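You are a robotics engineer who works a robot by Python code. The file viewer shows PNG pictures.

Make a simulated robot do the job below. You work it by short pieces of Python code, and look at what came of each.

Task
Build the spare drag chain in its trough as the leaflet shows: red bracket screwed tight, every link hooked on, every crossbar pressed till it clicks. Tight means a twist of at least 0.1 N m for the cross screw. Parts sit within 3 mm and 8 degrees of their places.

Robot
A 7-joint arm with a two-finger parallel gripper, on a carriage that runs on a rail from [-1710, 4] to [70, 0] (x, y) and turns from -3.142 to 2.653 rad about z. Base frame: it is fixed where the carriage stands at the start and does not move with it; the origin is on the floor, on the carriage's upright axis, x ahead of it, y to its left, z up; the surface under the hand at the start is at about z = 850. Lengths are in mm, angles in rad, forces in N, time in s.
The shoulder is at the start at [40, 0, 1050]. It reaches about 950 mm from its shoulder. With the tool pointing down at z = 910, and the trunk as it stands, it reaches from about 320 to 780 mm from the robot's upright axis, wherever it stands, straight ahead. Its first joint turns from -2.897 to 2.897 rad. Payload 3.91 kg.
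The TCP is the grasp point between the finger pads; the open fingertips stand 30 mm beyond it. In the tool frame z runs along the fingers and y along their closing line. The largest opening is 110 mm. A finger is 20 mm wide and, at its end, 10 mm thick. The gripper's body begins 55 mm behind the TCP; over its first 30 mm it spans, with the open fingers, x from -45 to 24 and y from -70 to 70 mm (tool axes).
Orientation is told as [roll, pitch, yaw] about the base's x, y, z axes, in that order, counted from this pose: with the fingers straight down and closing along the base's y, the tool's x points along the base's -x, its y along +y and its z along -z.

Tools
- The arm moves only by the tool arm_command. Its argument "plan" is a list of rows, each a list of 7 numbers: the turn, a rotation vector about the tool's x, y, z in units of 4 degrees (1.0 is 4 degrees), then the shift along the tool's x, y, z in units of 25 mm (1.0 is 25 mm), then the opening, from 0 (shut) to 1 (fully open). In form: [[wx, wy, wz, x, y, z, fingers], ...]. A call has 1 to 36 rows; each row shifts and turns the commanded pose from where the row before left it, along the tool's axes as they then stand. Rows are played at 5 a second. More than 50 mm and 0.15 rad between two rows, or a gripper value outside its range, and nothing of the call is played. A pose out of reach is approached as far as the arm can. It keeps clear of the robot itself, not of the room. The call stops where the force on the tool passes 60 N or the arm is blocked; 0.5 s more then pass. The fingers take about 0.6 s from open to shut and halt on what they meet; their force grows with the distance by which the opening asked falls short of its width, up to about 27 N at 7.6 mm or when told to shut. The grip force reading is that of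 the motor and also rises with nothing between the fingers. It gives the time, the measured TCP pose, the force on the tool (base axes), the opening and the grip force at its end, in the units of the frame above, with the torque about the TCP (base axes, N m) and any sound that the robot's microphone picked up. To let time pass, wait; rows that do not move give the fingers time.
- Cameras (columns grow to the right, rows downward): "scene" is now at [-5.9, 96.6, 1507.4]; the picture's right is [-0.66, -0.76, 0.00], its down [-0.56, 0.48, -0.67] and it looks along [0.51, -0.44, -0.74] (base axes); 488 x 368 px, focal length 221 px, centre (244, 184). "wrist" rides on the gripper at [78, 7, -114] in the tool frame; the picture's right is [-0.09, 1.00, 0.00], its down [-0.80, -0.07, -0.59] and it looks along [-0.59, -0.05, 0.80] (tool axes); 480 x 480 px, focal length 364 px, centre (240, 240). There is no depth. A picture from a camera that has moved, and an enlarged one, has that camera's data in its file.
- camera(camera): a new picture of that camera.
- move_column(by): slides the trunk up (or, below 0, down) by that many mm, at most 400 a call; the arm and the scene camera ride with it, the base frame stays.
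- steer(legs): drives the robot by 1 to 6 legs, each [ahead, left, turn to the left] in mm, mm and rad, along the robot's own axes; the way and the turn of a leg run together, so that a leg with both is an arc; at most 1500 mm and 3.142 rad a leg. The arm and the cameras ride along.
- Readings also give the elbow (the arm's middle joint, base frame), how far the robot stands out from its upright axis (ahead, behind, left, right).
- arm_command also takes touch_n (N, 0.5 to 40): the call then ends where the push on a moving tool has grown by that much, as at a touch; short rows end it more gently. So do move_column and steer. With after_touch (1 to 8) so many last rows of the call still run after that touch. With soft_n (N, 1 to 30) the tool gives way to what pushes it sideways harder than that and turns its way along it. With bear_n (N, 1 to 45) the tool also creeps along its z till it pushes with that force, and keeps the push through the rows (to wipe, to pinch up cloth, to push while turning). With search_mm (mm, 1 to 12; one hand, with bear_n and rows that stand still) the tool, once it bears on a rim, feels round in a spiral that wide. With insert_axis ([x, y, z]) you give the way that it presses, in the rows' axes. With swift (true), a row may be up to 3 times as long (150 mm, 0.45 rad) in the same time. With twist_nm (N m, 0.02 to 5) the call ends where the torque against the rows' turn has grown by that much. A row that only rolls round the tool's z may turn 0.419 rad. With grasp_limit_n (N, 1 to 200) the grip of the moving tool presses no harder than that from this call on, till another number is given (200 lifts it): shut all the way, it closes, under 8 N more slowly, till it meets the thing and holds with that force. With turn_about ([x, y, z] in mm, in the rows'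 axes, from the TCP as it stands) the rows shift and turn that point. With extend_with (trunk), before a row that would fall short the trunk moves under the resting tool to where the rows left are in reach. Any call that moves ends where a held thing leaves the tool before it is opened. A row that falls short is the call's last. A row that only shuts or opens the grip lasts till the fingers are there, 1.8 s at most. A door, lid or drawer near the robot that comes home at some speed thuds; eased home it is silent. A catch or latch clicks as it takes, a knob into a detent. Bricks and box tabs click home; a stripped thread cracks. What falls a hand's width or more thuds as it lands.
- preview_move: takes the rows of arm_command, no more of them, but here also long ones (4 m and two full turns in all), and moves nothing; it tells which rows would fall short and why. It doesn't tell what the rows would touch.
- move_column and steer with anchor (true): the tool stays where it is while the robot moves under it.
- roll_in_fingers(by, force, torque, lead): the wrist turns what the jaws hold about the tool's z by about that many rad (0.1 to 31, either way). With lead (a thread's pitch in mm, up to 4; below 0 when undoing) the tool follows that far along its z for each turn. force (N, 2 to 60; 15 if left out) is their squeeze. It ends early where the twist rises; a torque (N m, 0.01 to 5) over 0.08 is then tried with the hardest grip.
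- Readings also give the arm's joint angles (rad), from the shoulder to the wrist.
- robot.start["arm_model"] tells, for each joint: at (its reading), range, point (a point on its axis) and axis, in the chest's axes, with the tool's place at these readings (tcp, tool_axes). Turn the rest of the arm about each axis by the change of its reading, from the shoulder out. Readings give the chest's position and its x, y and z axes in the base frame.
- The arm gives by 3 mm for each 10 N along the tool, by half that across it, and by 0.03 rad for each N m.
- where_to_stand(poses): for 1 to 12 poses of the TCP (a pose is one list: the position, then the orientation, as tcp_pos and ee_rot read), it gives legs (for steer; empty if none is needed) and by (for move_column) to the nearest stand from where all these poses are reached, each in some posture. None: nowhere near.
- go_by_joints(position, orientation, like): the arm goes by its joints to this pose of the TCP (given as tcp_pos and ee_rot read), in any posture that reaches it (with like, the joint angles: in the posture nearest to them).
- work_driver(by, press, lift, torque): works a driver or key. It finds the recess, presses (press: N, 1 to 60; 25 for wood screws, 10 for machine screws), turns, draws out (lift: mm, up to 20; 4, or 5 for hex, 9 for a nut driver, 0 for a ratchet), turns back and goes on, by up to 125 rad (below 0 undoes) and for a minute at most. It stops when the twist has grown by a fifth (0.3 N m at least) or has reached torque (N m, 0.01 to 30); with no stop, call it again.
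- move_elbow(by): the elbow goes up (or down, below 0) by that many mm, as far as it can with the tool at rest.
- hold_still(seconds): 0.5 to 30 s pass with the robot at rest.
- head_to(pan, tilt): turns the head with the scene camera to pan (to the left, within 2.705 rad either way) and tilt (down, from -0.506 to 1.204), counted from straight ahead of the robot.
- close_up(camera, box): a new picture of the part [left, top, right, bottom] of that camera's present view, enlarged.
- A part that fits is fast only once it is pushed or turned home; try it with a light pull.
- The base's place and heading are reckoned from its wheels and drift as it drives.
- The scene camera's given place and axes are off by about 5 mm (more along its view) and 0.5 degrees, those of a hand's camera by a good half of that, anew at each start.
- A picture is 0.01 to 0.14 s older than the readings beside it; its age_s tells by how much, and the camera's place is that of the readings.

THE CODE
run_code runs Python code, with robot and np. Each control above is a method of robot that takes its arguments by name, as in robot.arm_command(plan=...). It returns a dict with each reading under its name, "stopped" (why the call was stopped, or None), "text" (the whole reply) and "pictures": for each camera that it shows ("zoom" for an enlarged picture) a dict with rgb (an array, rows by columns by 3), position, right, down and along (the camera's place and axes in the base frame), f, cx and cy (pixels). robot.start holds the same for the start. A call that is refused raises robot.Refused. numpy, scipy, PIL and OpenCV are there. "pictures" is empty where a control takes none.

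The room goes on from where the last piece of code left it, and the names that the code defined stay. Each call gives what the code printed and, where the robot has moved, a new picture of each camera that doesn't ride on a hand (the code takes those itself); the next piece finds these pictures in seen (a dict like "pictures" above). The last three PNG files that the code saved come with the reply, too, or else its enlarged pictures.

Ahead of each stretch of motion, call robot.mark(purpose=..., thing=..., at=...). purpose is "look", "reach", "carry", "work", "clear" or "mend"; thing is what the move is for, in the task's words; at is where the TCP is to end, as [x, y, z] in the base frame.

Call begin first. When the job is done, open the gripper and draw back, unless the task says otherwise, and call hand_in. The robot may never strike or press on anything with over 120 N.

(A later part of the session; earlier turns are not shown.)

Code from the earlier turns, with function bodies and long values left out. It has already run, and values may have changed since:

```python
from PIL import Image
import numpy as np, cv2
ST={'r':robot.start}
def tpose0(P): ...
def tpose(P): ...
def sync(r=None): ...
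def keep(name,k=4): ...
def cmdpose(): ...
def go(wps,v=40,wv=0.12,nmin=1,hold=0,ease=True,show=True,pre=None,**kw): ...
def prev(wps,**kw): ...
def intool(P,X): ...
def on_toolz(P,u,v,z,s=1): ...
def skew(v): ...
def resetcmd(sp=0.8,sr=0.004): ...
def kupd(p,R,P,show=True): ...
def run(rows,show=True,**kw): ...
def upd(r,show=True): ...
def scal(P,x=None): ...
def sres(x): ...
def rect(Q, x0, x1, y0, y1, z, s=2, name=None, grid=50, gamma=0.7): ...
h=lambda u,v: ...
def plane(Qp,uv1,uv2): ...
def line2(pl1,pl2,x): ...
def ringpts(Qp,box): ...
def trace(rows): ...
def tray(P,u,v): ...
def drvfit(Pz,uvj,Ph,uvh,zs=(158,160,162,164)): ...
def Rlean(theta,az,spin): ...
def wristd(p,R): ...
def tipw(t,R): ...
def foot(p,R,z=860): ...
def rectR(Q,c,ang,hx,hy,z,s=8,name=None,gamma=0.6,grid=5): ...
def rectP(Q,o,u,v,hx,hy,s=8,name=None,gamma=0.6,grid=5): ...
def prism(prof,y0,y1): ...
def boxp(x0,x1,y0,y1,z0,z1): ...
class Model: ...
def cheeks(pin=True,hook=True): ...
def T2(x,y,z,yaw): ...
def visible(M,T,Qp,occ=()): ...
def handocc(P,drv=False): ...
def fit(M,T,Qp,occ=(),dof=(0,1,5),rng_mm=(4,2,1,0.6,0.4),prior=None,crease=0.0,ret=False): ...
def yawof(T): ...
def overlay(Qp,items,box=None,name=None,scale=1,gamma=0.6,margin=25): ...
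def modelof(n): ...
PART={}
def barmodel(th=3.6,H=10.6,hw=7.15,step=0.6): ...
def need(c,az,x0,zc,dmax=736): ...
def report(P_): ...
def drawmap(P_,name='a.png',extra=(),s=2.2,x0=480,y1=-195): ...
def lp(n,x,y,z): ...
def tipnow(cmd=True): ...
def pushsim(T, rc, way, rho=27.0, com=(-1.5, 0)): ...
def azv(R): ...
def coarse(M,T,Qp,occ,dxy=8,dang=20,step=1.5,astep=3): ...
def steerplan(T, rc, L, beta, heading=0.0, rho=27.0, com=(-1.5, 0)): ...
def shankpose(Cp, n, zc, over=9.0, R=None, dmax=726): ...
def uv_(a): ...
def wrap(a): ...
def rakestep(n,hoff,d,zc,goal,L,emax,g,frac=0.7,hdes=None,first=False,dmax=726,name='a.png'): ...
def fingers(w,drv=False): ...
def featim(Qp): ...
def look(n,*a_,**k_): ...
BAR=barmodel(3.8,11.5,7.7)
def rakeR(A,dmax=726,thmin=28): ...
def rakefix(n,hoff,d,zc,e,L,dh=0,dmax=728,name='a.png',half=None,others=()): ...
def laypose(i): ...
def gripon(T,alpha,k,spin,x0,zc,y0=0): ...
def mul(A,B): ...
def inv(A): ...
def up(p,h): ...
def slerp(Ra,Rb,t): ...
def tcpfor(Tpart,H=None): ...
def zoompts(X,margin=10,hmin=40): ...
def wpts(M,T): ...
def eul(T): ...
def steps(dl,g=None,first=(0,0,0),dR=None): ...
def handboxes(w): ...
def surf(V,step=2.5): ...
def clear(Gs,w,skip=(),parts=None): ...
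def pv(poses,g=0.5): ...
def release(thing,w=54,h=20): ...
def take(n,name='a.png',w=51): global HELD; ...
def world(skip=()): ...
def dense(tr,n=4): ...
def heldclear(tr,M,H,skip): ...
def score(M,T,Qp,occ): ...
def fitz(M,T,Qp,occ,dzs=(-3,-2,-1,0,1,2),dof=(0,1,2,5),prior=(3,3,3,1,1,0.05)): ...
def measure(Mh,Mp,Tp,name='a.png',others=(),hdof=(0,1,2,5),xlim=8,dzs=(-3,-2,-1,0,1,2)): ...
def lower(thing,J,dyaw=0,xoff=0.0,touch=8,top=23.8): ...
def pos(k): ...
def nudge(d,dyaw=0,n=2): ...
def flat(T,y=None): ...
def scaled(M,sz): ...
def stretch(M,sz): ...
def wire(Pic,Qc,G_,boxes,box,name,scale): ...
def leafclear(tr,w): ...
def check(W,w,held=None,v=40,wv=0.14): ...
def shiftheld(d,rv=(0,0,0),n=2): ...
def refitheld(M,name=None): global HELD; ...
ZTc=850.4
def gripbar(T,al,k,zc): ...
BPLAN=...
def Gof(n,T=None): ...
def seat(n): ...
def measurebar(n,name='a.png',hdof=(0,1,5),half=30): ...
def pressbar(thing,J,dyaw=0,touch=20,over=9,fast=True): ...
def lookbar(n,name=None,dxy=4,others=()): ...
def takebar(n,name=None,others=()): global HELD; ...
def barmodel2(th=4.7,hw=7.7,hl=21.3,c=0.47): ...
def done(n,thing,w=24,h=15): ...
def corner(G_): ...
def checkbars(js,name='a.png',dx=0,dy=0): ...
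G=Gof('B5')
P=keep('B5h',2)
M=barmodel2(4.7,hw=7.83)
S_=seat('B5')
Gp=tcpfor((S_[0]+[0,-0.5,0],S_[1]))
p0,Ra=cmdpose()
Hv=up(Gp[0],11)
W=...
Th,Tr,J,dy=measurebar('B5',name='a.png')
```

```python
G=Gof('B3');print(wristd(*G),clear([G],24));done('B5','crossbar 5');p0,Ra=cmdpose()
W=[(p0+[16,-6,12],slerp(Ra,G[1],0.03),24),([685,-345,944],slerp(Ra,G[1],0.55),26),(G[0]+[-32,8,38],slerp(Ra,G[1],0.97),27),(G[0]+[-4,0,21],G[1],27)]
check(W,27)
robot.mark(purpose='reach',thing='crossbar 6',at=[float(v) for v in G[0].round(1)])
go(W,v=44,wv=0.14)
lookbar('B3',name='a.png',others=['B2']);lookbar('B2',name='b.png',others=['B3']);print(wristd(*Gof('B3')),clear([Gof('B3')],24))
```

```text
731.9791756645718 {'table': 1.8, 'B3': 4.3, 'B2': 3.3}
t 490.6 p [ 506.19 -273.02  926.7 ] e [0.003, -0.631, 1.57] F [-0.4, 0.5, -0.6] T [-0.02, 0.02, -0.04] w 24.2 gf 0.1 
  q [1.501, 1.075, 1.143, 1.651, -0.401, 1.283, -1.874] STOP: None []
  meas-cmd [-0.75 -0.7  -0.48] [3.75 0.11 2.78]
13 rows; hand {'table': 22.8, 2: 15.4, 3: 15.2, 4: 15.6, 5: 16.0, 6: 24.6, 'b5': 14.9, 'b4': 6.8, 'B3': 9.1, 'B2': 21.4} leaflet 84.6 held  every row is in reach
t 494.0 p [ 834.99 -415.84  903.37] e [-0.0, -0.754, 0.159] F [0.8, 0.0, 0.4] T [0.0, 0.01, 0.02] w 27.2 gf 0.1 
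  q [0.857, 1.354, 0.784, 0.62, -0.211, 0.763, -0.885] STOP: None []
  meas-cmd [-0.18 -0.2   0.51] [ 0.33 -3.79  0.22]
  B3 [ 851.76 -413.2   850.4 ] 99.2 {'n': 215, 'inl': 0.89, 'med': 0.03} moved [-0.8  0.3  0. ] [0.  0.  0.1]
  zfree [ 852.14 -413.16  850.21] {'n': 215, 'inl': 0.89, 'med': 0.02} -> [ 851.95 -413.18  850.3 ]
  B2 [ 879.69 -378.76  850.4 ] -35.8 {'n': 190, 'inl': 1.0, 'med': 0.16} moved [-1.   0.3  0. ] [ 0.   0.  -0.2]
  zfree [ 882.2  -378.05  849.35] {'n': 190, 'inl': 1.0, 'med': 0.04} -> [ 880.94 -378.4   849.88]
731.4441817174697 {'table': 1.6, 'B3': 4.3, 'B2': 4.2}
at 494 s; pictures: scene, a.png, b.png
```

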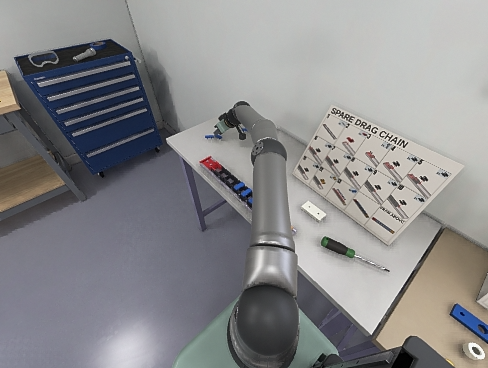

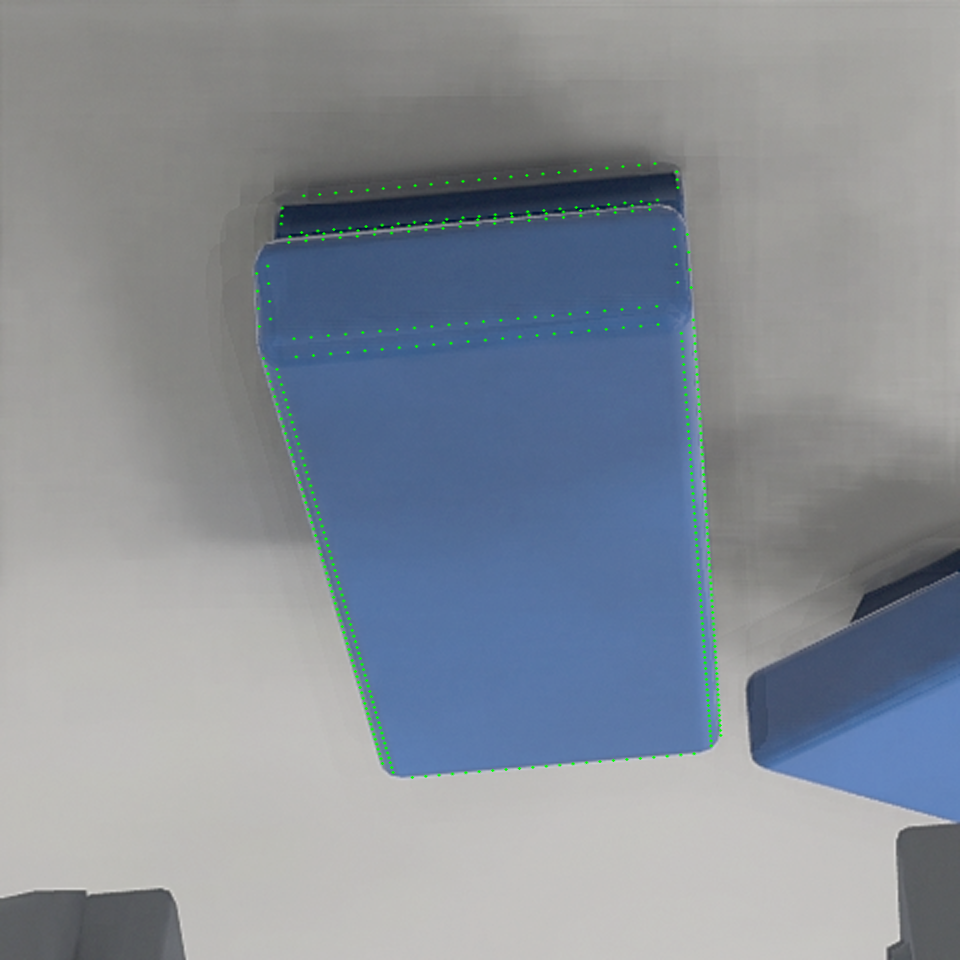

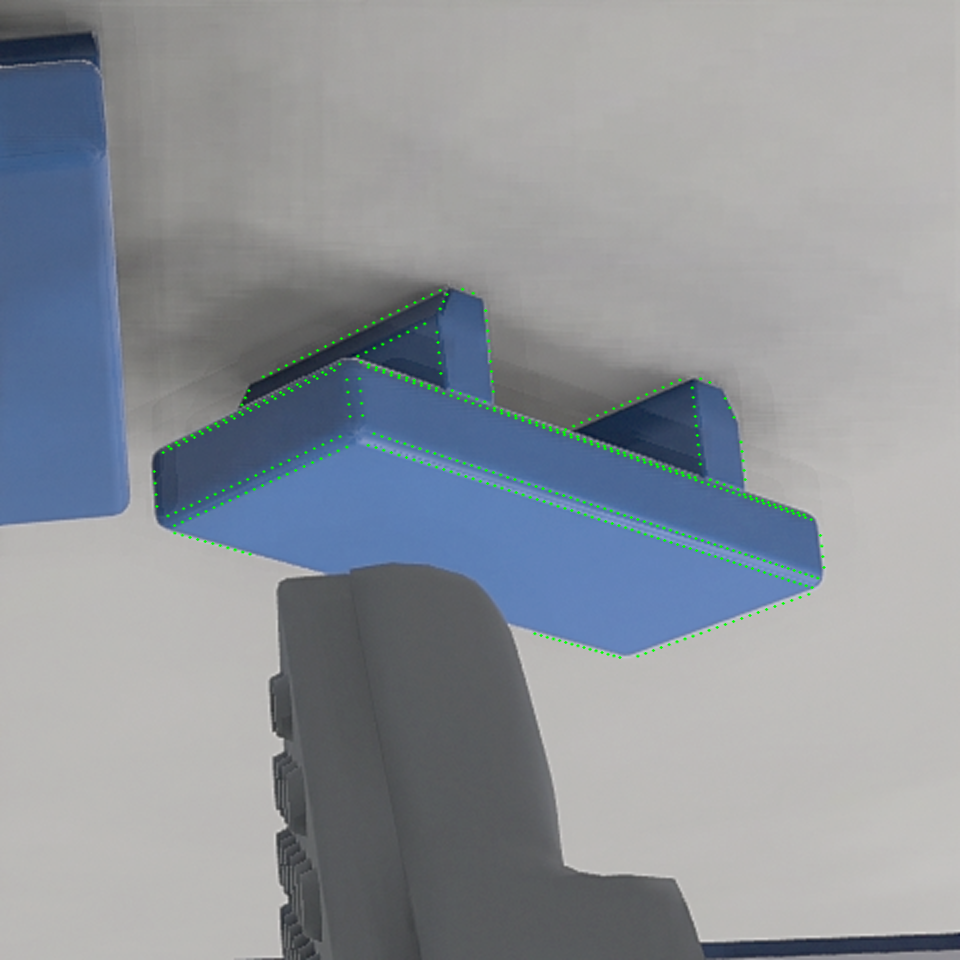

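```python
takebar('B3',name='b.png',others=['B2'])
S_=seat('B3');Gp=tcpfor((S_[0]+[0.8,1.4,0],S_[1])); p0,Ra=cmdpose();Hv=up(Gp[0],11)
W=[(p0+[-8,0,22],slerp(Ra,Gp[1],0.01),0),([710,-340,Hv[2]+12],slerp(Ra,Gp[1],0.45),0),(Hv+[22,-10,13],slerp(Ra,Gp[1],0.97),0),(Hv,Gp[1],0)]
check(W,15,'B3')
robot.mark(purpose='carry',thing='crossbar 6',at=[float(v) for v in Gp[0].round(1)])
go(W,v=42,wv=0.14,hold=1); del PART['B3']
Th,Tr,J,dy=measurebar('B3');print(ST['r']['elbow'])
```

```text
t 494.9 p [ 838.73 -415.16  882.43] e [0.001, -0.755, 0.158] F [-0.5, -0.1, 0.0] T [0.0, -0.02, -0.03] w 24.3 gf 0.0 
  q [0.838, 1.4, 0.784, 0.576, -0.209, 0.759, -0.904] STOP: None []
  meas-cmd [0.19 0.19 0.67] [ 1.32 -4.84 -1.73]
t 495.5 p [ 838.73 -415.5   882.63] e [0.0, -0.756, 0.158] F [-0.4, -0.5, 0.7] T [0.01, 0.02, -0.01] w 15.0 gf 27.0 
  q [0.838, 1.4, 0.784, 0.574, -0.209, 0.759, -0.904] STOP: None ['mean force: [0.17, 0.07, -0.04]']
  meas-cmd [ 0.18 -0.17  0.68] [ 0.97 -5.01 -2.23]
  B3 [ 851.71 -413.33  850.4 ] 99.6 {'n': 104, 'inl': 0.93, 'med': 0.02} moved [-0.2 -0.2  0. ] [0.  0.  0.4]
  zfree [ 851.71 -413.33  850.39] {'n': 104, 'inl': 0.84, 'med': 0.03} -> [ 851.71 -413.33  850.39]
 HELD [12.54  0.1  32.48] nominal [11.45  0.   32.21] [-0.06  0.3   0.58]
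16 rows; hand {'table': 6.9, 'B2': 8.9, 'R': 17.5, 1: 14.9, 2: 14.9, 3: 14.8, 4: 15.6, 'b4': 12.3} leaflet 155.0 held {'B2': 4.9, 1: 17.5, 2: 8.0, 3: 4.6, 4: 10.6} every row is in reach
t 499.2 p [ 548.48 -244.25  921.98] e [0.001, -0.759, -1.575] F [1.3, -0.5, -0.6] T [-0.01, -0.03, -0.03] w 15.0 gf 27.4 
  q [-0.674, 1.035, -1.23, 2.058, 0.517, 0.422, 0.923] STOP: None []
  meas-cmd [-0.05  0.4  -0.96] [-2.8  -0.83  6.39]
 bar [ 548.68 -256.64  889.78] [-0.16 -0.05  0.5 ] {'n': 103, 'inl': 0.77, 'med': 0.17} slip [ 0.62  0.11 -0.59]
 link [ 548.92 -257.3   862.2 ] [0.   0.   0.52] {'n': 226, 'inl': 0.98, 'med': 0.08} 0.39 was [ 547.7 -259.2  862.3]
 bar-seat [-0.24  0.66 10.18] dyaw -0.02
[398.3, 179.9, 1234.3]
at 499 s; pictures: scene, b.png, a.png
```

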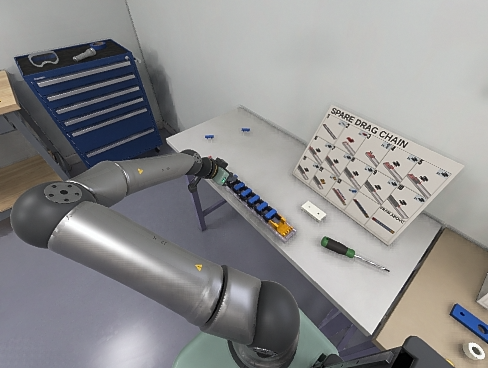

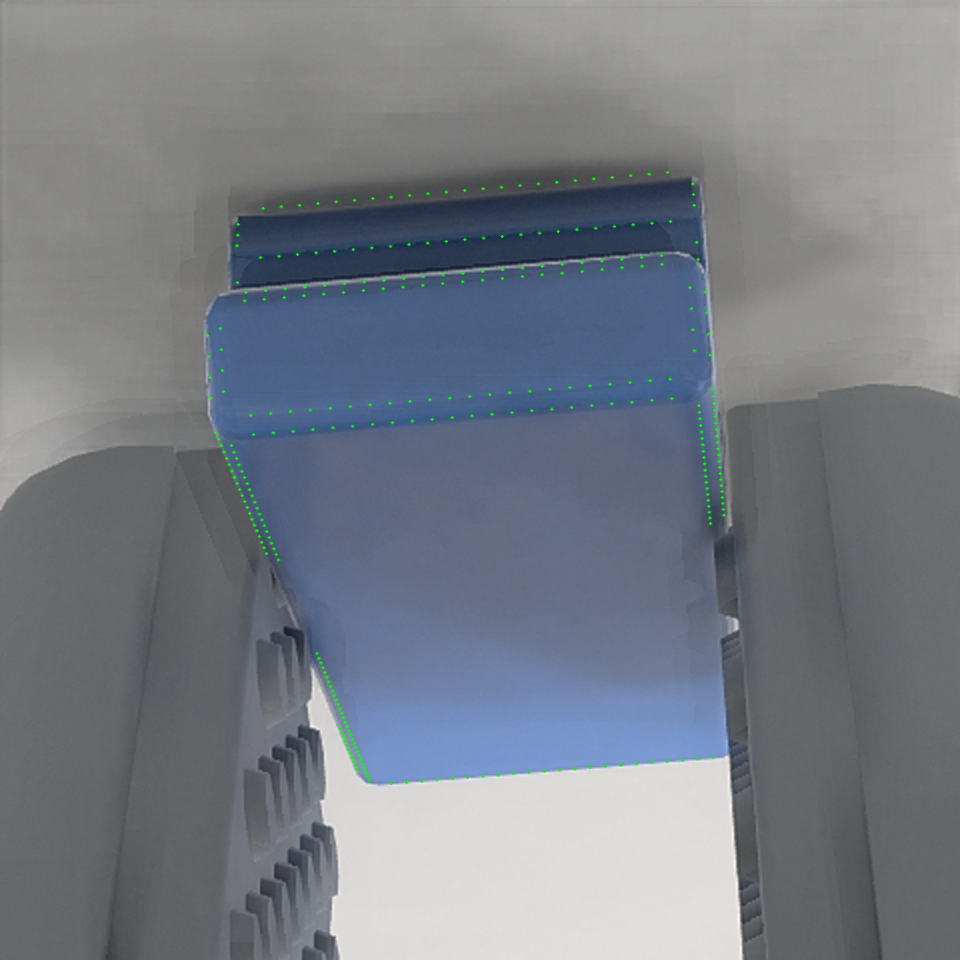

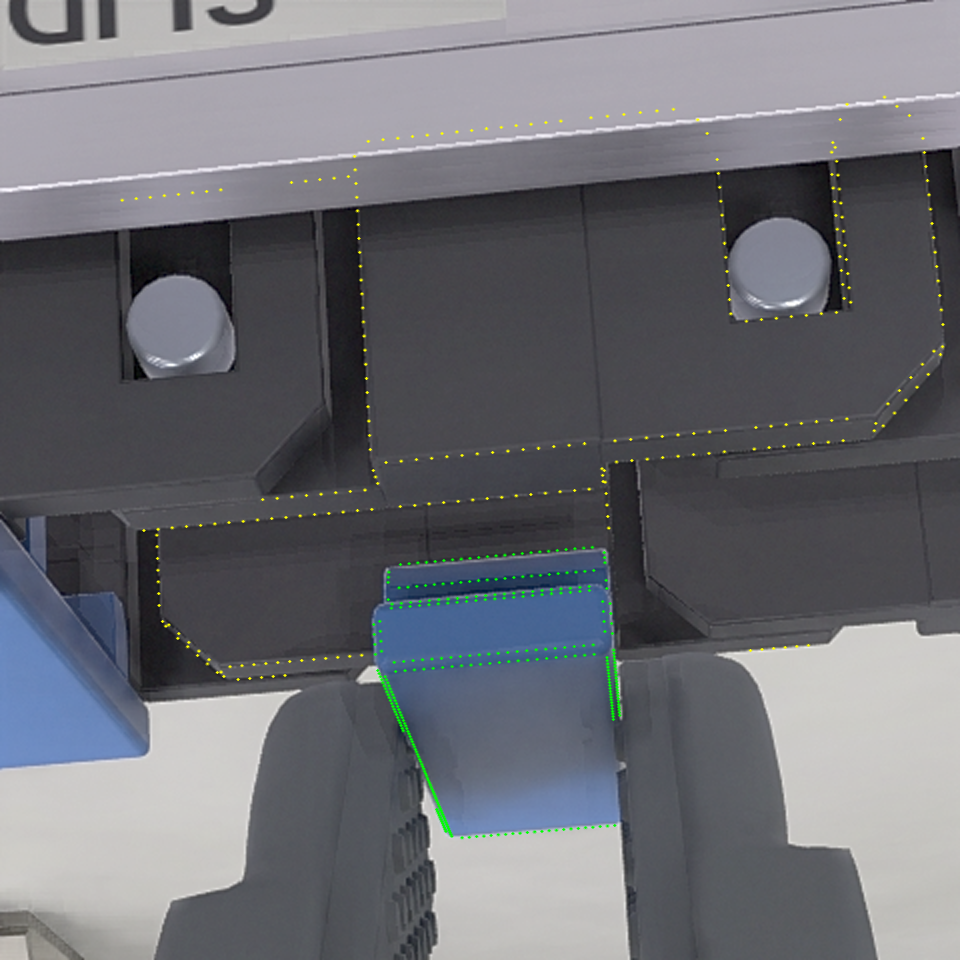

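```python
r=pressbar('crossbar 6',np.array([-0.1,0.1,J[2]-0.2]),0)
Th,Tr,J,dy=measurebar('B3',name='a.png')
```

```text
t 502.1 p [ 548.74 -245.16  912.63] e [0.004, -0.762, -1.582] F [0.5, 0.1, 2.5] T [-0.04, 0.02, -0.04] w 15.0 gf 27.1 
  q [-0.665, 1.051, -1.213, 2.058, 0.527, 0.407, 0.934] STOP: stopped in row 11: the force on the tool changed by as much as was asked; the commanded po ['heard: snap']
  meas-cmd [ 0.12 -0.44  0.  ] [-6.47 -2.76  1.19]
 went down 10.1 of 10.0
 bar [ 548.94 -257.24  880.48] [-0.38 -0.16  0.52] {'n': 84, 'inl': 1.0, 'med': 0.07} slip [ 0.93  0.11 -0.89]
 link [ 548.66 -258.54  862.36] [0.   0.   0.28] {'n': 175, 'inl': 0.98, 'med': 0.07} 0.41 was [ 547.7 -259.2  862.3]
 bar-seat [0.28 1.3  0.71] dyaw 0.24
at 502 s; pictures: scene, a.png
```

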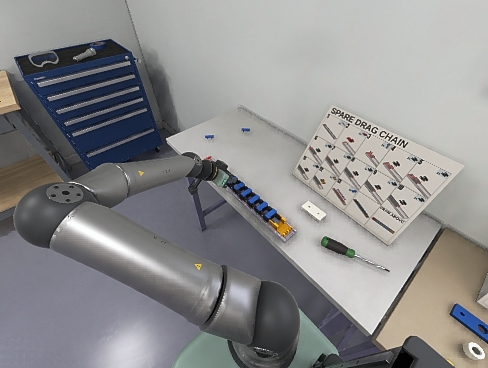

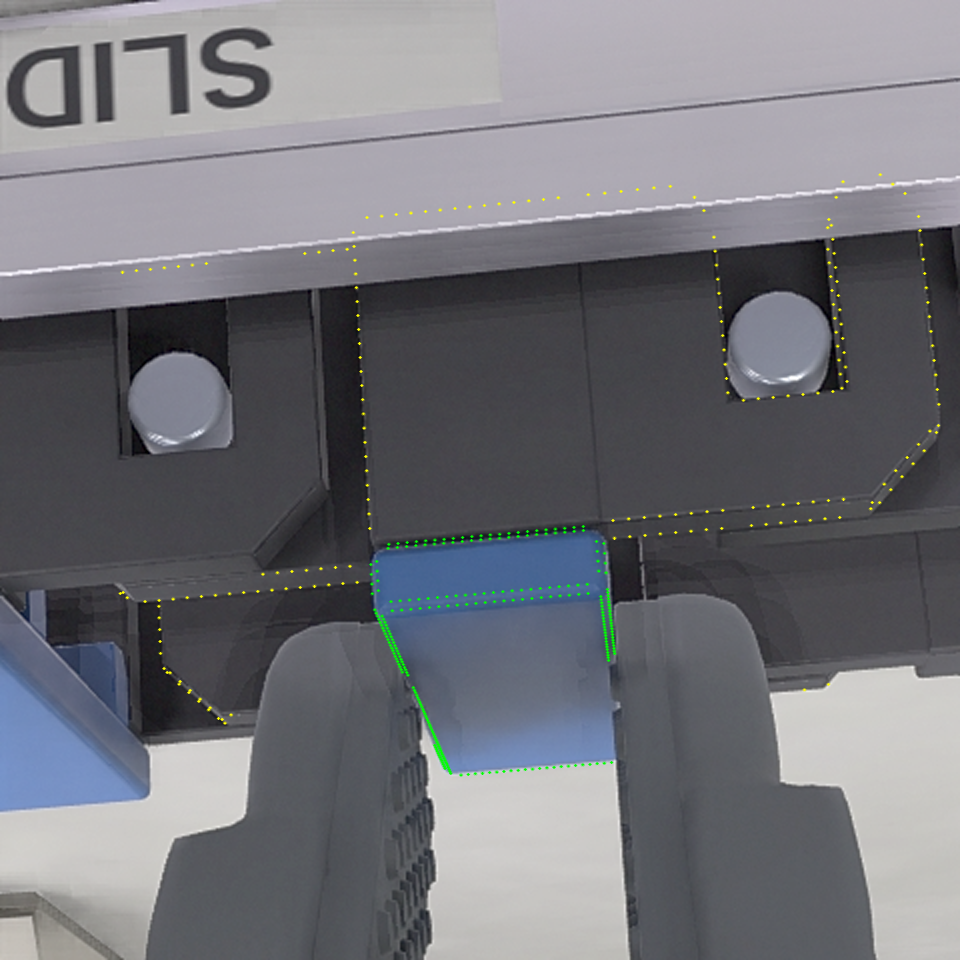

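```python
for n in ('B2','B1'): b=list(BPLAN[n]);b[2]=6.4;BPLAN[n]=tuple(b)
G=Gof('B2');done('B3','crossbar 6');p0,Ra=cmdpose()
W=[(p0+[16,-4,12],slerp(Ra,G[1],0.03),26),([725,-305,946],slerp(Ra,G[1],0.55),44),(G[0]+[-30,14,38],slerp(Ra,G[1],0.97),52),(G[0]+[-3,2,19],G[1],52)]
check(W,40)
robot.mark(purpose='reach',thing='crossbar 7',at=[float(v) for v in G[0].round(1)])
go(W,v=44,wv=0.14)
lookbar('B2',name='a.png');print(wristd(*Gof('B2')))
```

```text
t 503.6 p [ 548.18 -243.84  926.56] e [-0.004, -0.756, -1.575] F [-0.6, -0.1, -0.1] T [-0.01, -0.01, 0.01] w 24.0 gf 0.1 
  q [-0.679, 1.03, -1.241, 2.054, 0.508, 0.438, 0.925] STOP: None []
  meas-cmd [-0.44  0.92 -1.07] [-0.13  3.47  2.66]
11 rows; hand {'table': 24.0, 'R': 19.6, 1: 19.6, 2: 19.2, 3: 19.3, 4: 20.6, 5: 22.4, 'b4': 8.4, 'b3': 8.3, 'B2': 10.3} leaflet 196.6 held  every row is in reach
t 506.4 p [ 869.04 -370.34  905.32] e [0.006, -0.629, -0.629] F [-0.5, 0.2, -0.6] T [-0.01, -0.01, 0.0] w 51.8 gf 0.0 
  q [0.288, 1.237, -0.438, 0.695, 0.393, 0.642, 0.075] STOP: None []
  meas-cmd [-0.48 -0.02 -0.1 ] [ 3.33 -3.33  0.29]
  B2 [ 880.54 -377.55  850.4 ] -35.6 {'n': 207, 'inl': 1.0, 'med': 0.07} moved [-0.4  0.9  0. ] [0.  0.  0.2]
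  zfree [ 881.12 -377.98  849.95] {'n': 207, 'inl': 1.0, 'med': 0.03} -> [ 880.83 -377.76  850.17]
725.2938584990278
at 506 s; pictures: scene, a.png
```

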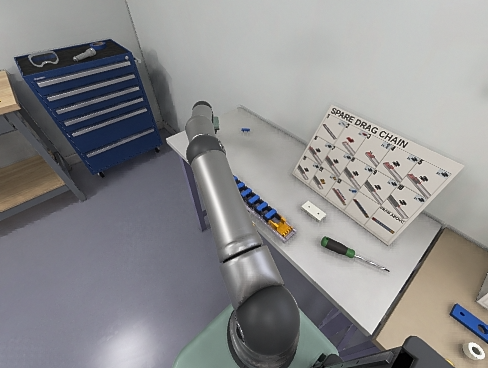

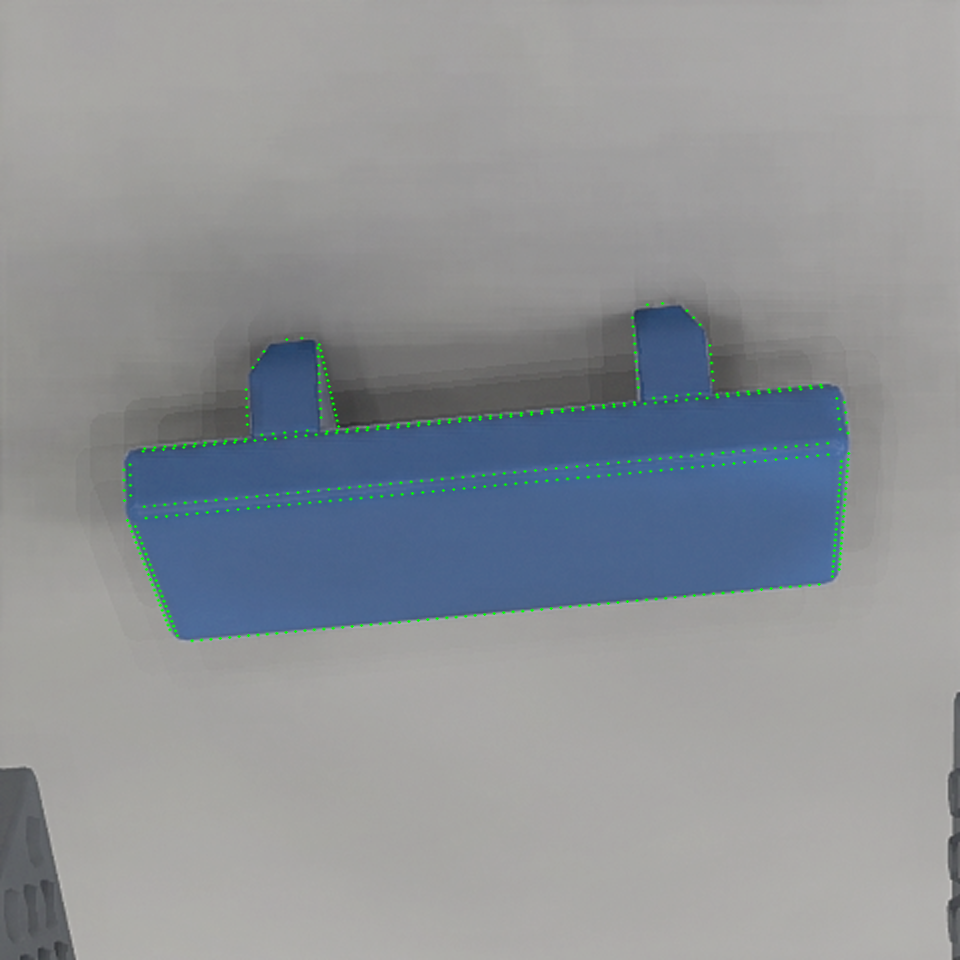

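```python
b=list(BPLAN['B2']);b[2]=6.0;BPLAN['B2']=tuple(b)
takebar('B2',name='a.png')
print('corner in bar frame',(PART['B2'][1].T@(corner(tpose(ST['look'][0]))-PART['B2'][0])).round(2))
```

```text
t 507.4 p [ 872.22 -370.39  886.16] e [0.006, -0.627, -0.629] F [0.4, -0.3, -0.2] T [-0.01, 0.02, 0.02] w 49.9 gf 0.0 
  q [0.295, 1.281, -0.436, 0.656, 0.393, 0.635, 0.086] STOP: None []
  meas-cmd [-0.06  1.24 -0.39] [ 4.36 -2.04 -3.95]
t 508.4 p [ 872.26 -370.35  886.23] e [0.005, -0.627, -0.629] F [0.4, 0.7, 0.0] T [0.03, 0.0, 0.0] w 42.0 gf 26.8 
  q [0.295, 1.281, -0.436, 0.656, 0.393, 0.635, 0.084] STOP: None ['mean force: [-0.11, 0.24, 0.0]']
  meas-cmd [-0.02  1.17 -0.22] [ 3.96 -1.84 -3.43]
  B2 [ 881.29 -376.72  850.4 ] -36.8 {'n': 189, 'inl': 0.95, 'med': 0.05} moved [0.5 1.  0. ] [ 0.   0.  -1.2]
  zfree [ 881.6  -376.98  850.19] {'n': 187, 'inl': 0.99, 'med': 0.04} -> [ 881.44 -376.85  850.3 ]
 HELD [11.99 -0.05 35.69] nominal [12.74  0.   35.43] [-0.23  0.11 -0.96]
corner in bar frame [-1.73 -0.    5.77]
at 508 s; pictures: scene, a.png
```

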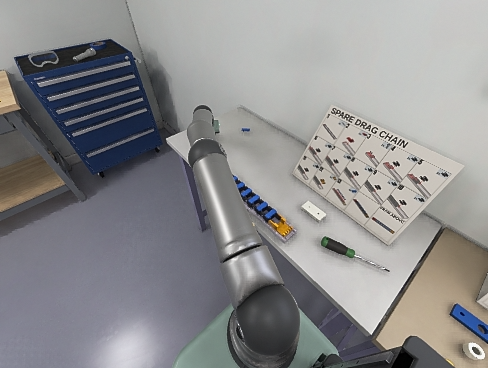

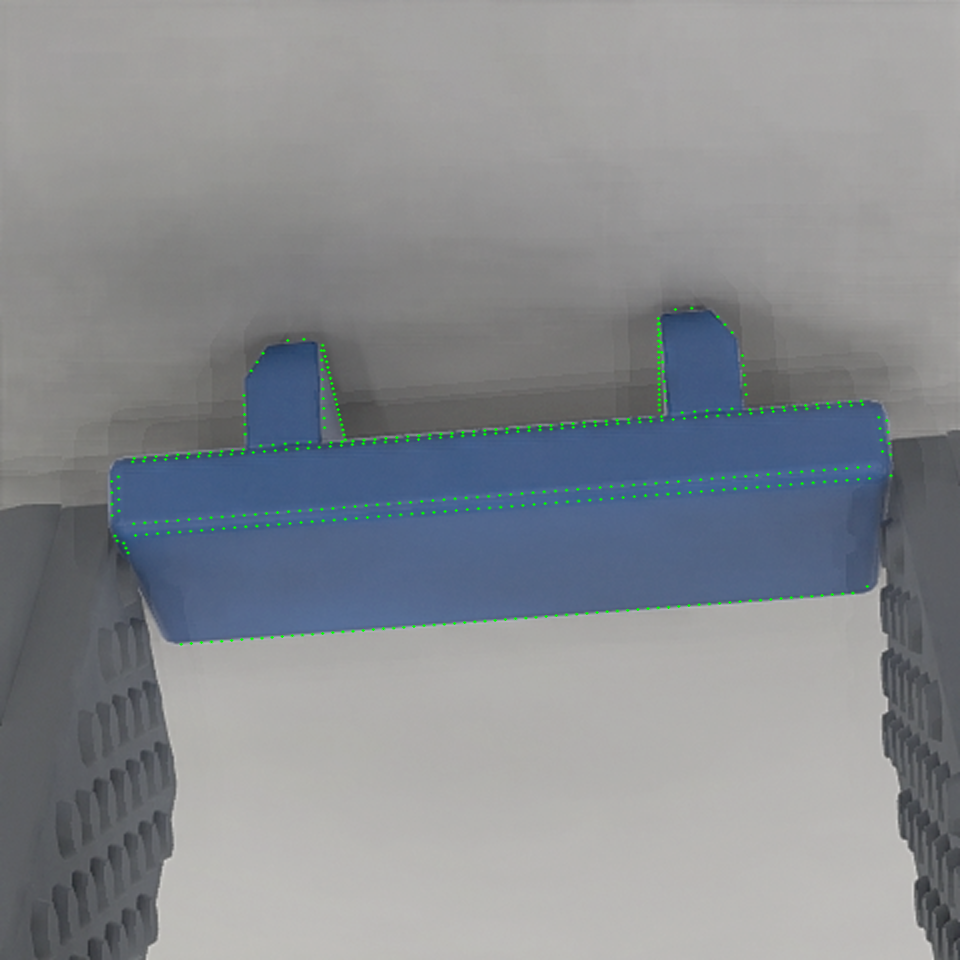

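```python
S_=seat('B2');Gp=tcpfor((S_[0]+[1.0,0,0],S_[1])); p0,Ra=cmdpose();Hv=up(Gp[0],11)
W=[(p0+[-8,3,22],slerp(Ra,Gp[1],0.02),0),([740,-320,Hv[2]+10],slerp(Ra,Gp[1],0.45),0),(Hv+[24,-10,12],slerp(Ra,Gp[1],0.97),0),(Hv,Gp[1],0)]
check(W,42,'B2')
robot.mark(purpose='carry',thing='crossbar 7',at=[float(v) for v in Gp[0].round(1)])
go(W,v=42,wv=0.14,hold=1); del PART['B2']
Th,Tr,J,dy=measurebar('B2',hdof=(0,1,2,4,5))
```

```text
11 rows; hand {'table': 9.6, 'R': 15.1, 1: 14.6, 2: 7.4, 3: 16.5} leaflet 177.4 held {'R': 15.3, 1: 8.2, 2: 5.0, 3: 11.1} every row is in reach
t 510.8 p [ 578.27 -260.11  926.49] e [0.008, -0.631, 0.015] F [-0.6, 0.3, -0.1] T [-0.01, 0.01, 0.01] w 42.0 gf 27.1 
  q [1.255, 0.588, 0.724, 2.1, 0.368, 0.094, -1.091] STOP: None []
  meas-cmd [-0.41 -0.62 -0.14] [ 2.27 -3.95  3.09]
 bar [ 588.97 -259.64  890.79] [0.13 0.16 0.15] {'n': 189, 'inl': 0.99, 'med': 0.04} slip [ 0.44  0.08 -0.54]
 link [ 590.33 -259.31  861.79] [0.   0.   0.19] {'n': 199, 'inl': 0.98, 'med': 0.09} 0.54 was [ 588.9 -259.2  862.3]
 bar-seat [-1.36 -0.33 11.59] dyaw -0.04
at 511 s; pictures: scene, a.png
```

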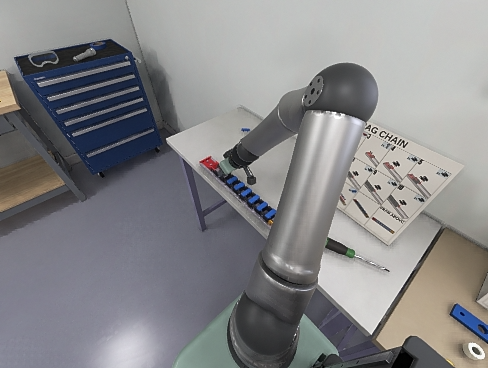

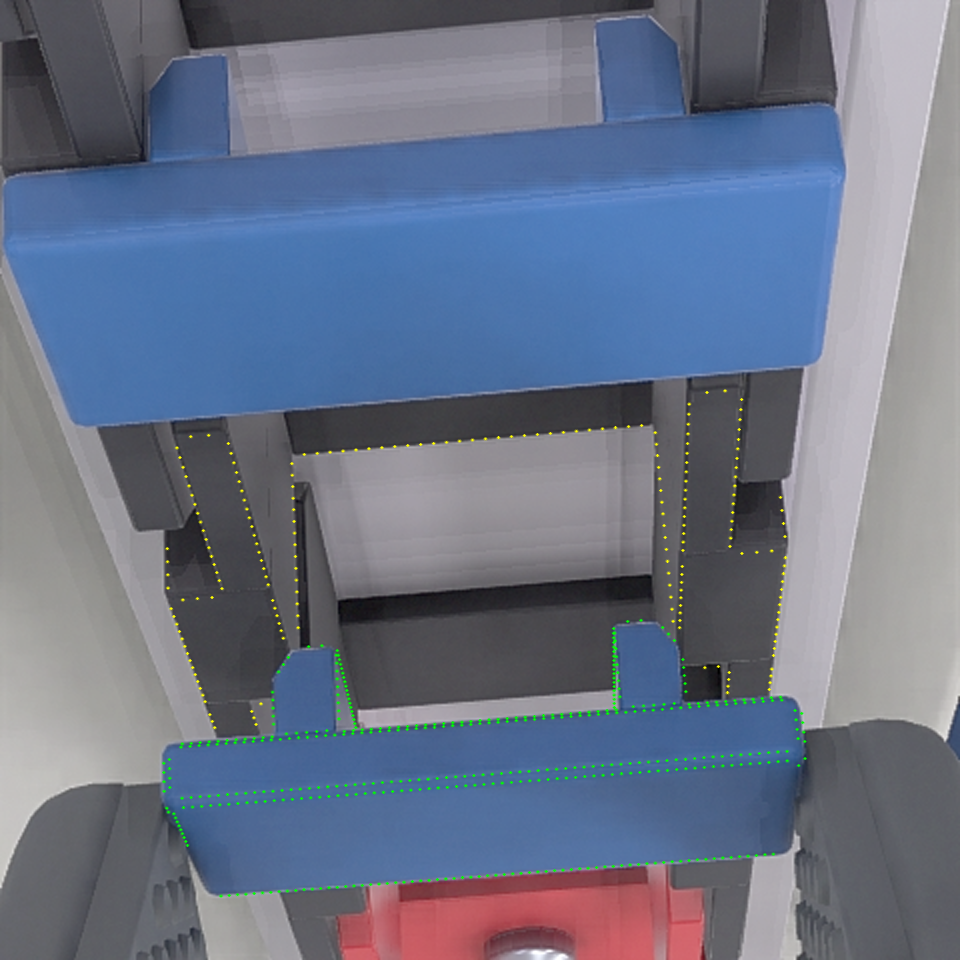

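```python
r=pressbar('crossbar 7',np.array([-0.4,-0.15,J[2]-0.6]),0)
Th,Tr,J,dy=measurebar('B2',hdof=(0,1,2,4,5))
```

```text
t 513.6 p [ 578.59 -260.6   915.98] e [0.003, -0.635, 0.014] F [-0.5, -1.0, 1.5] T [-0.04, -0.12, -0.01] w 42.0 gf 27.2 
  q [1.255, 0.618, 0.726, 2.103, 0.356, 0.061, -1.094] STOP: stopped in row 11: the force on the tool changed by as much as was asked; the commanded po ['heard: snap']
  meas-cmd [-0.45 -1.19  0.  ] [-1.61 -7.61 -0.55]
 went down 10.6 of 11.0
 bar [ 589.89 -260.47  880.14] [-0.09  0.31  0.  ] {'n': 164, 'inl': 0.97, 'med': 0.04} slip [ 0.17 -0.1  -0.13]
 link [ 590.2  -260.27  862.24] [ 0.    0.   -0.11] {'n': 109, 'inl': 0.95, 'med': 0.15} 0.52 was [ 588.9 -259.2  862.3]
 bar-seat [-0.31 -0.2   0.51] dyaw 0.12
at 514 s; pictures: scene, a.png
```

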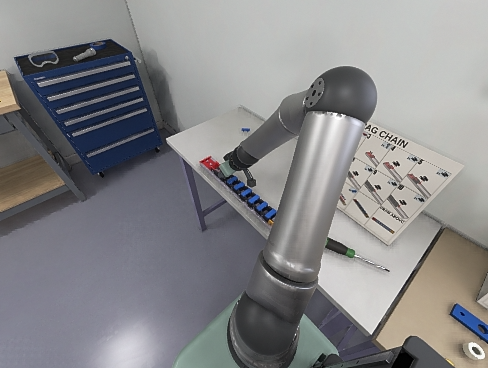

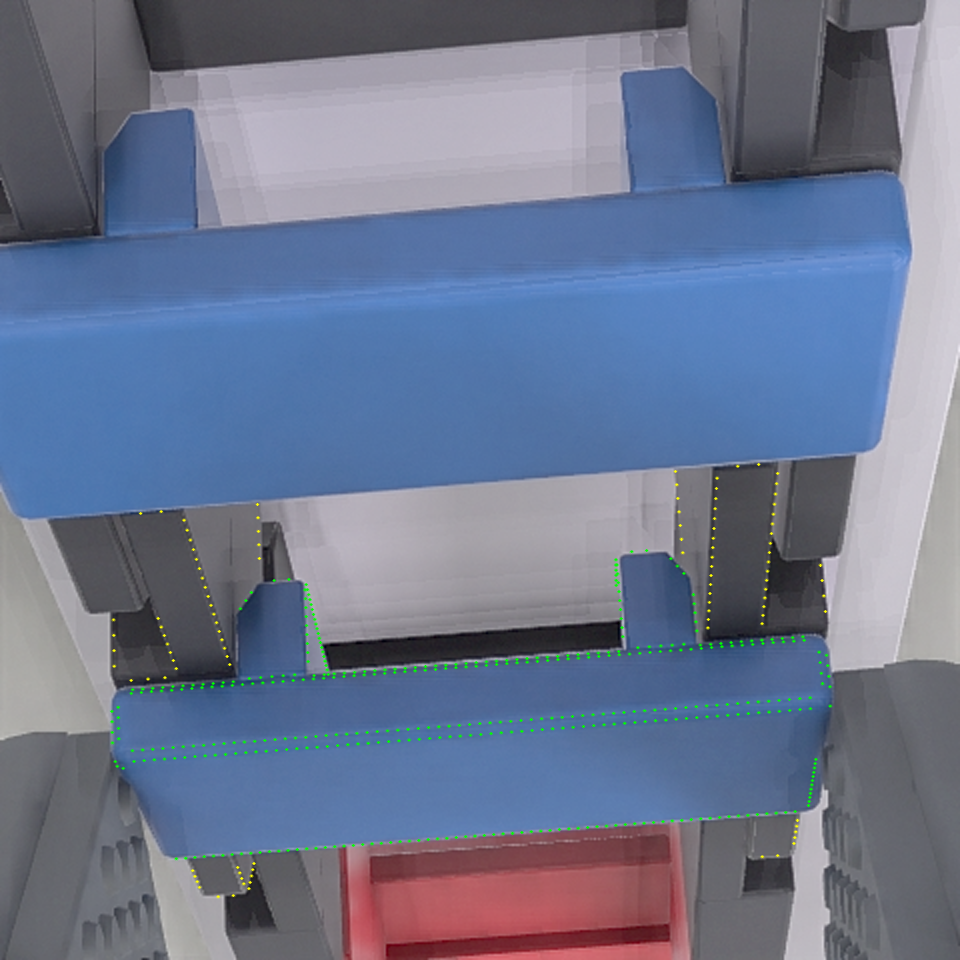

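```python
b=list(BPLAN['B1']);b[2]=5.9;BPLAN['B1']=tuple(b)
G=Gof('B1');done('B2','crossbar 7',w=50,h=12);checkbars([2,3],name='b.png',dx=0.6);p0,Ra=cmdpose()
W=[(p0+[12,-14,12],slerp(Ra,G[1],0.03),50),([695,-410,942],slerp(Ra,G[1],0.55),52),(G[0]+[-24,24,36],slerp(Ra,G[1],0.97),52),(G[0]+[-3,3,19],G[1],52)]
check(W,50)
robot.mark(purpose='reach',thing='crossbar 8',at=[float(v) for v in G[0].round(1)])
go(W,v=44,wv=0.14)
lookbar('B1',name='a.png');print(wristd(*Gof('B1')))
```

```text
t 515.0 p [ 578.9  -260.44  928.18] e [0.009, -0.63, 0.013] F [0.5, -0.5, -0.5] T [-0.02, 0.0, -0.01] w 49.8 gf 0.2 
  q [1.251, 0.585, 0.723, 2.098, 0.363, 0.098, -1.08] STOP: None []
  meas-cmd [-0.1  -0.94  0.2 ] [ 2.67 -2.22  1.4 ]
2 link [ 590.67 -260.46  862.43] 0.05 {'n': 132, 'inl': 0.98, 'med': 0.09} bar off [-0.74 -0.01  0.43] {'n': 208, 'inl': 1.0, 'med': 0.04}
3 link [ 548.56 -260.42  862.69] -0.08 {'n': 111, 'inl': 0.99, 'med': 0.04} bar off [-0.51 -0.02  0.42] {'n': 214, 'inl': 0.99, 'med': 0.07}
12 rows; hand {'table': 23.3, 'R': 18.9, 1: 17.6, 2: 10.6, 3: 21.1, 'b2': 7.1, 'B1': 9.9} leaflet 133.1 held  every row is in reach
t 517.7 p [ 792.14 -542.16  902.63] e [-0.002, -0.767, -0.736] F [-0.4, 0.1, 0.4] T [0.0, 0.0, 0.01] w 51.5 gf 0.0 
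  q [0.546, 1.285, -0.387, 0.641, 0.457, 0.496, -0.096] STOP: None []
  meas-cmd [-0.66 -0.51 -0.49] [-0.57  1.65  2.34]
  B1 [ 804.91 -552.67  850.4 ] 135.9 {'n': 231, 'inl': 0.87, 'med': 0.14} moved [-1.   1.2  0. ] [ 0.   0.  -1.7]
  zfree [ 806.54 -554.02  849.43] {'n': 233, 'inl': 1.0, 'med': 0.04} -> [ 805.73 -553.35  849.91]
730.1627066884978
at 518 s; pictures: scene, b.png, a.png
```

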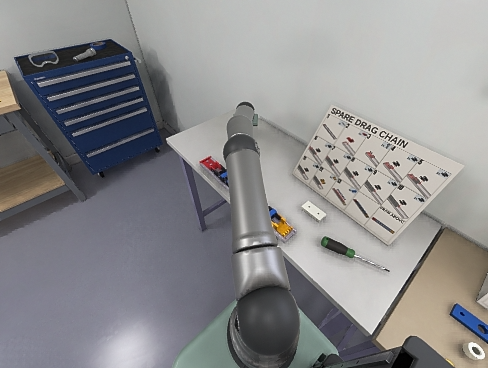

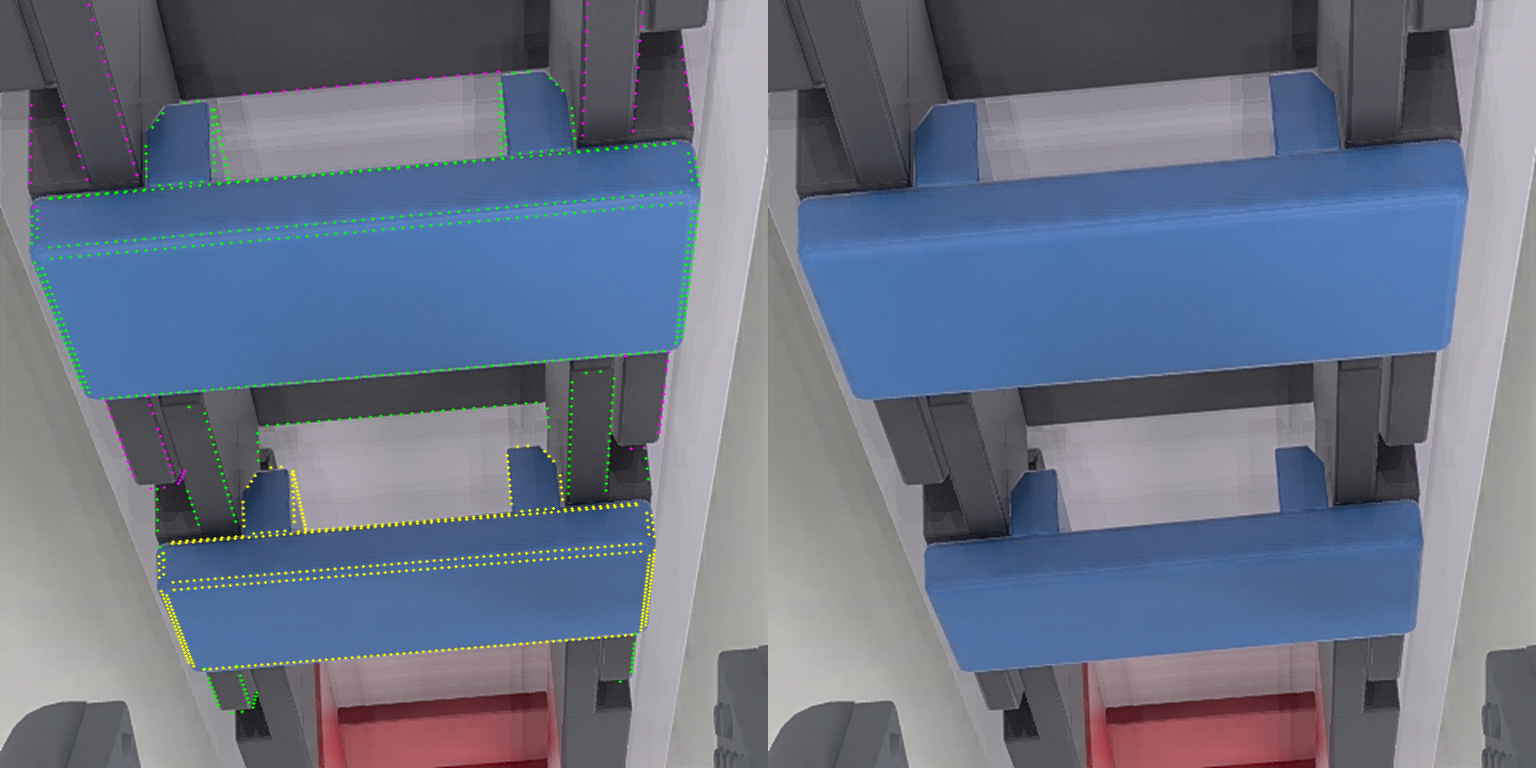

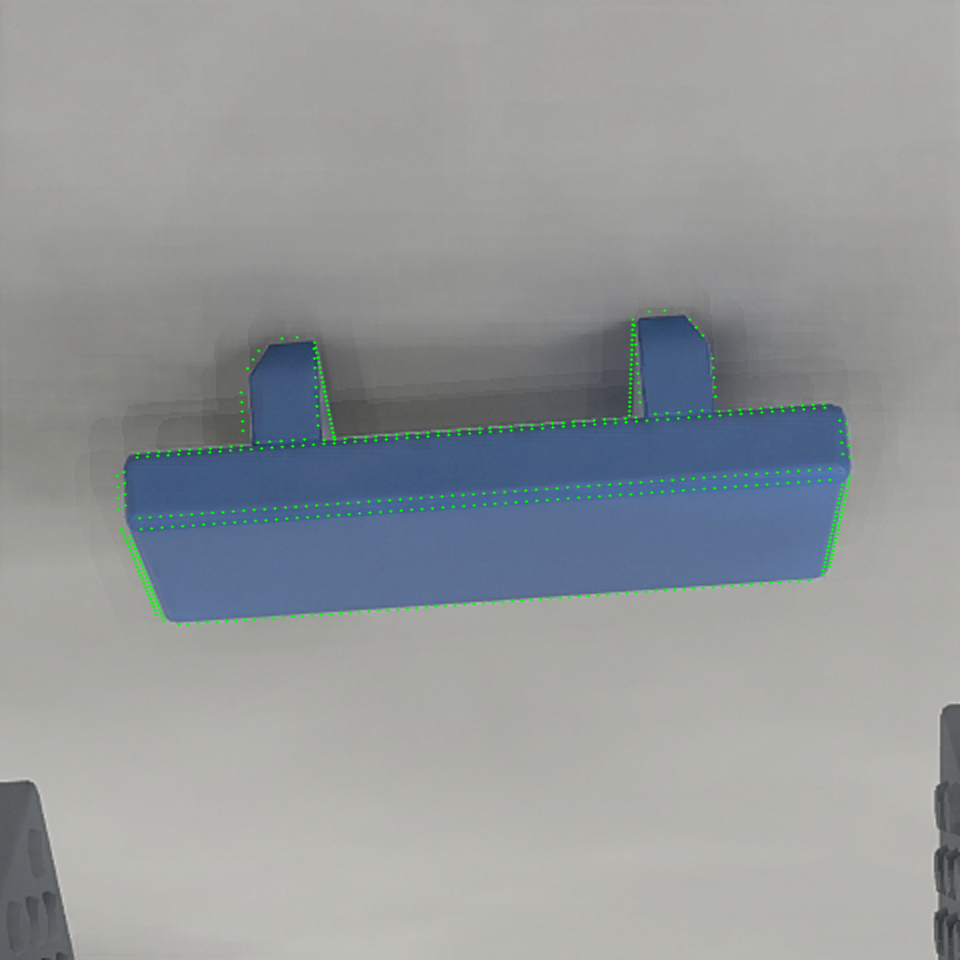

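```python
PART['B1']=(np.array([806.5,-553.7,ZTc]),PART['B1'][1]);b=list(BPLAN['B1']);b[2]=5.6;BPLAN['B1']=tuple(b)
takebar('B1',name='a.png')
print('corner in bar frame',(PART['B1'][1].T@(corner(tpose(ST['look'][0]))-PART['B1'][0])).round(2))
```

```text
t 518.6 p [ 797.12 -543.93  883.54] e [-0.004, -0.764, -0.768] F [-0.5, 0.4, -0.5] T [-0.01, 0.02, 0.02] w 49.9 gf 0.1 
  q [0.541, 1.353, -0.433, 0.559, 0.447, 0.517, -0.01] STOP: None []
  meas-cmd [ 0.5   0.19 -0.99] [ 0.76  4.63 -0.75]
t 519.6 p [ 797.06 -543.96  883.57] e [-0.004, -0.764, -0.768] F [0.4, 1.0, -0.3] T [0.01, -0.07, -0.01] w 41.6 gf 27.1 
  q [0.541, 1.353, -0.433, 0.559, 0.447, 0.517, -0.01] STOP: None ['mean force: [0.27, 0.06, -0.08]']
  meas-cmd [ 0.4   0.14 -0.68] [ 0.71  4.44 -0.81]
  B1 [ 805.44 -552.26  850.4 ] 135.6 {'n': 177, 'inl': 0.97, 'med': 0.1} moved [-1.1  1.4  0. ] [ 0.   0.  -0.2]
  zfree [ 807.08 -553.98  849.57] {'n': 172, 'inl': 1.0, 'med': 0.03} -> [ 806.26 -553.12  849.99]
 HELD [13.86 -0.07 33.23] nominal [13.8   0.   34.11] [-0.05 -0.26 -0.19]
corner in bar frame [-0.55 -0.08  5.01]
at 520 s; pictures: scene, a.png
```

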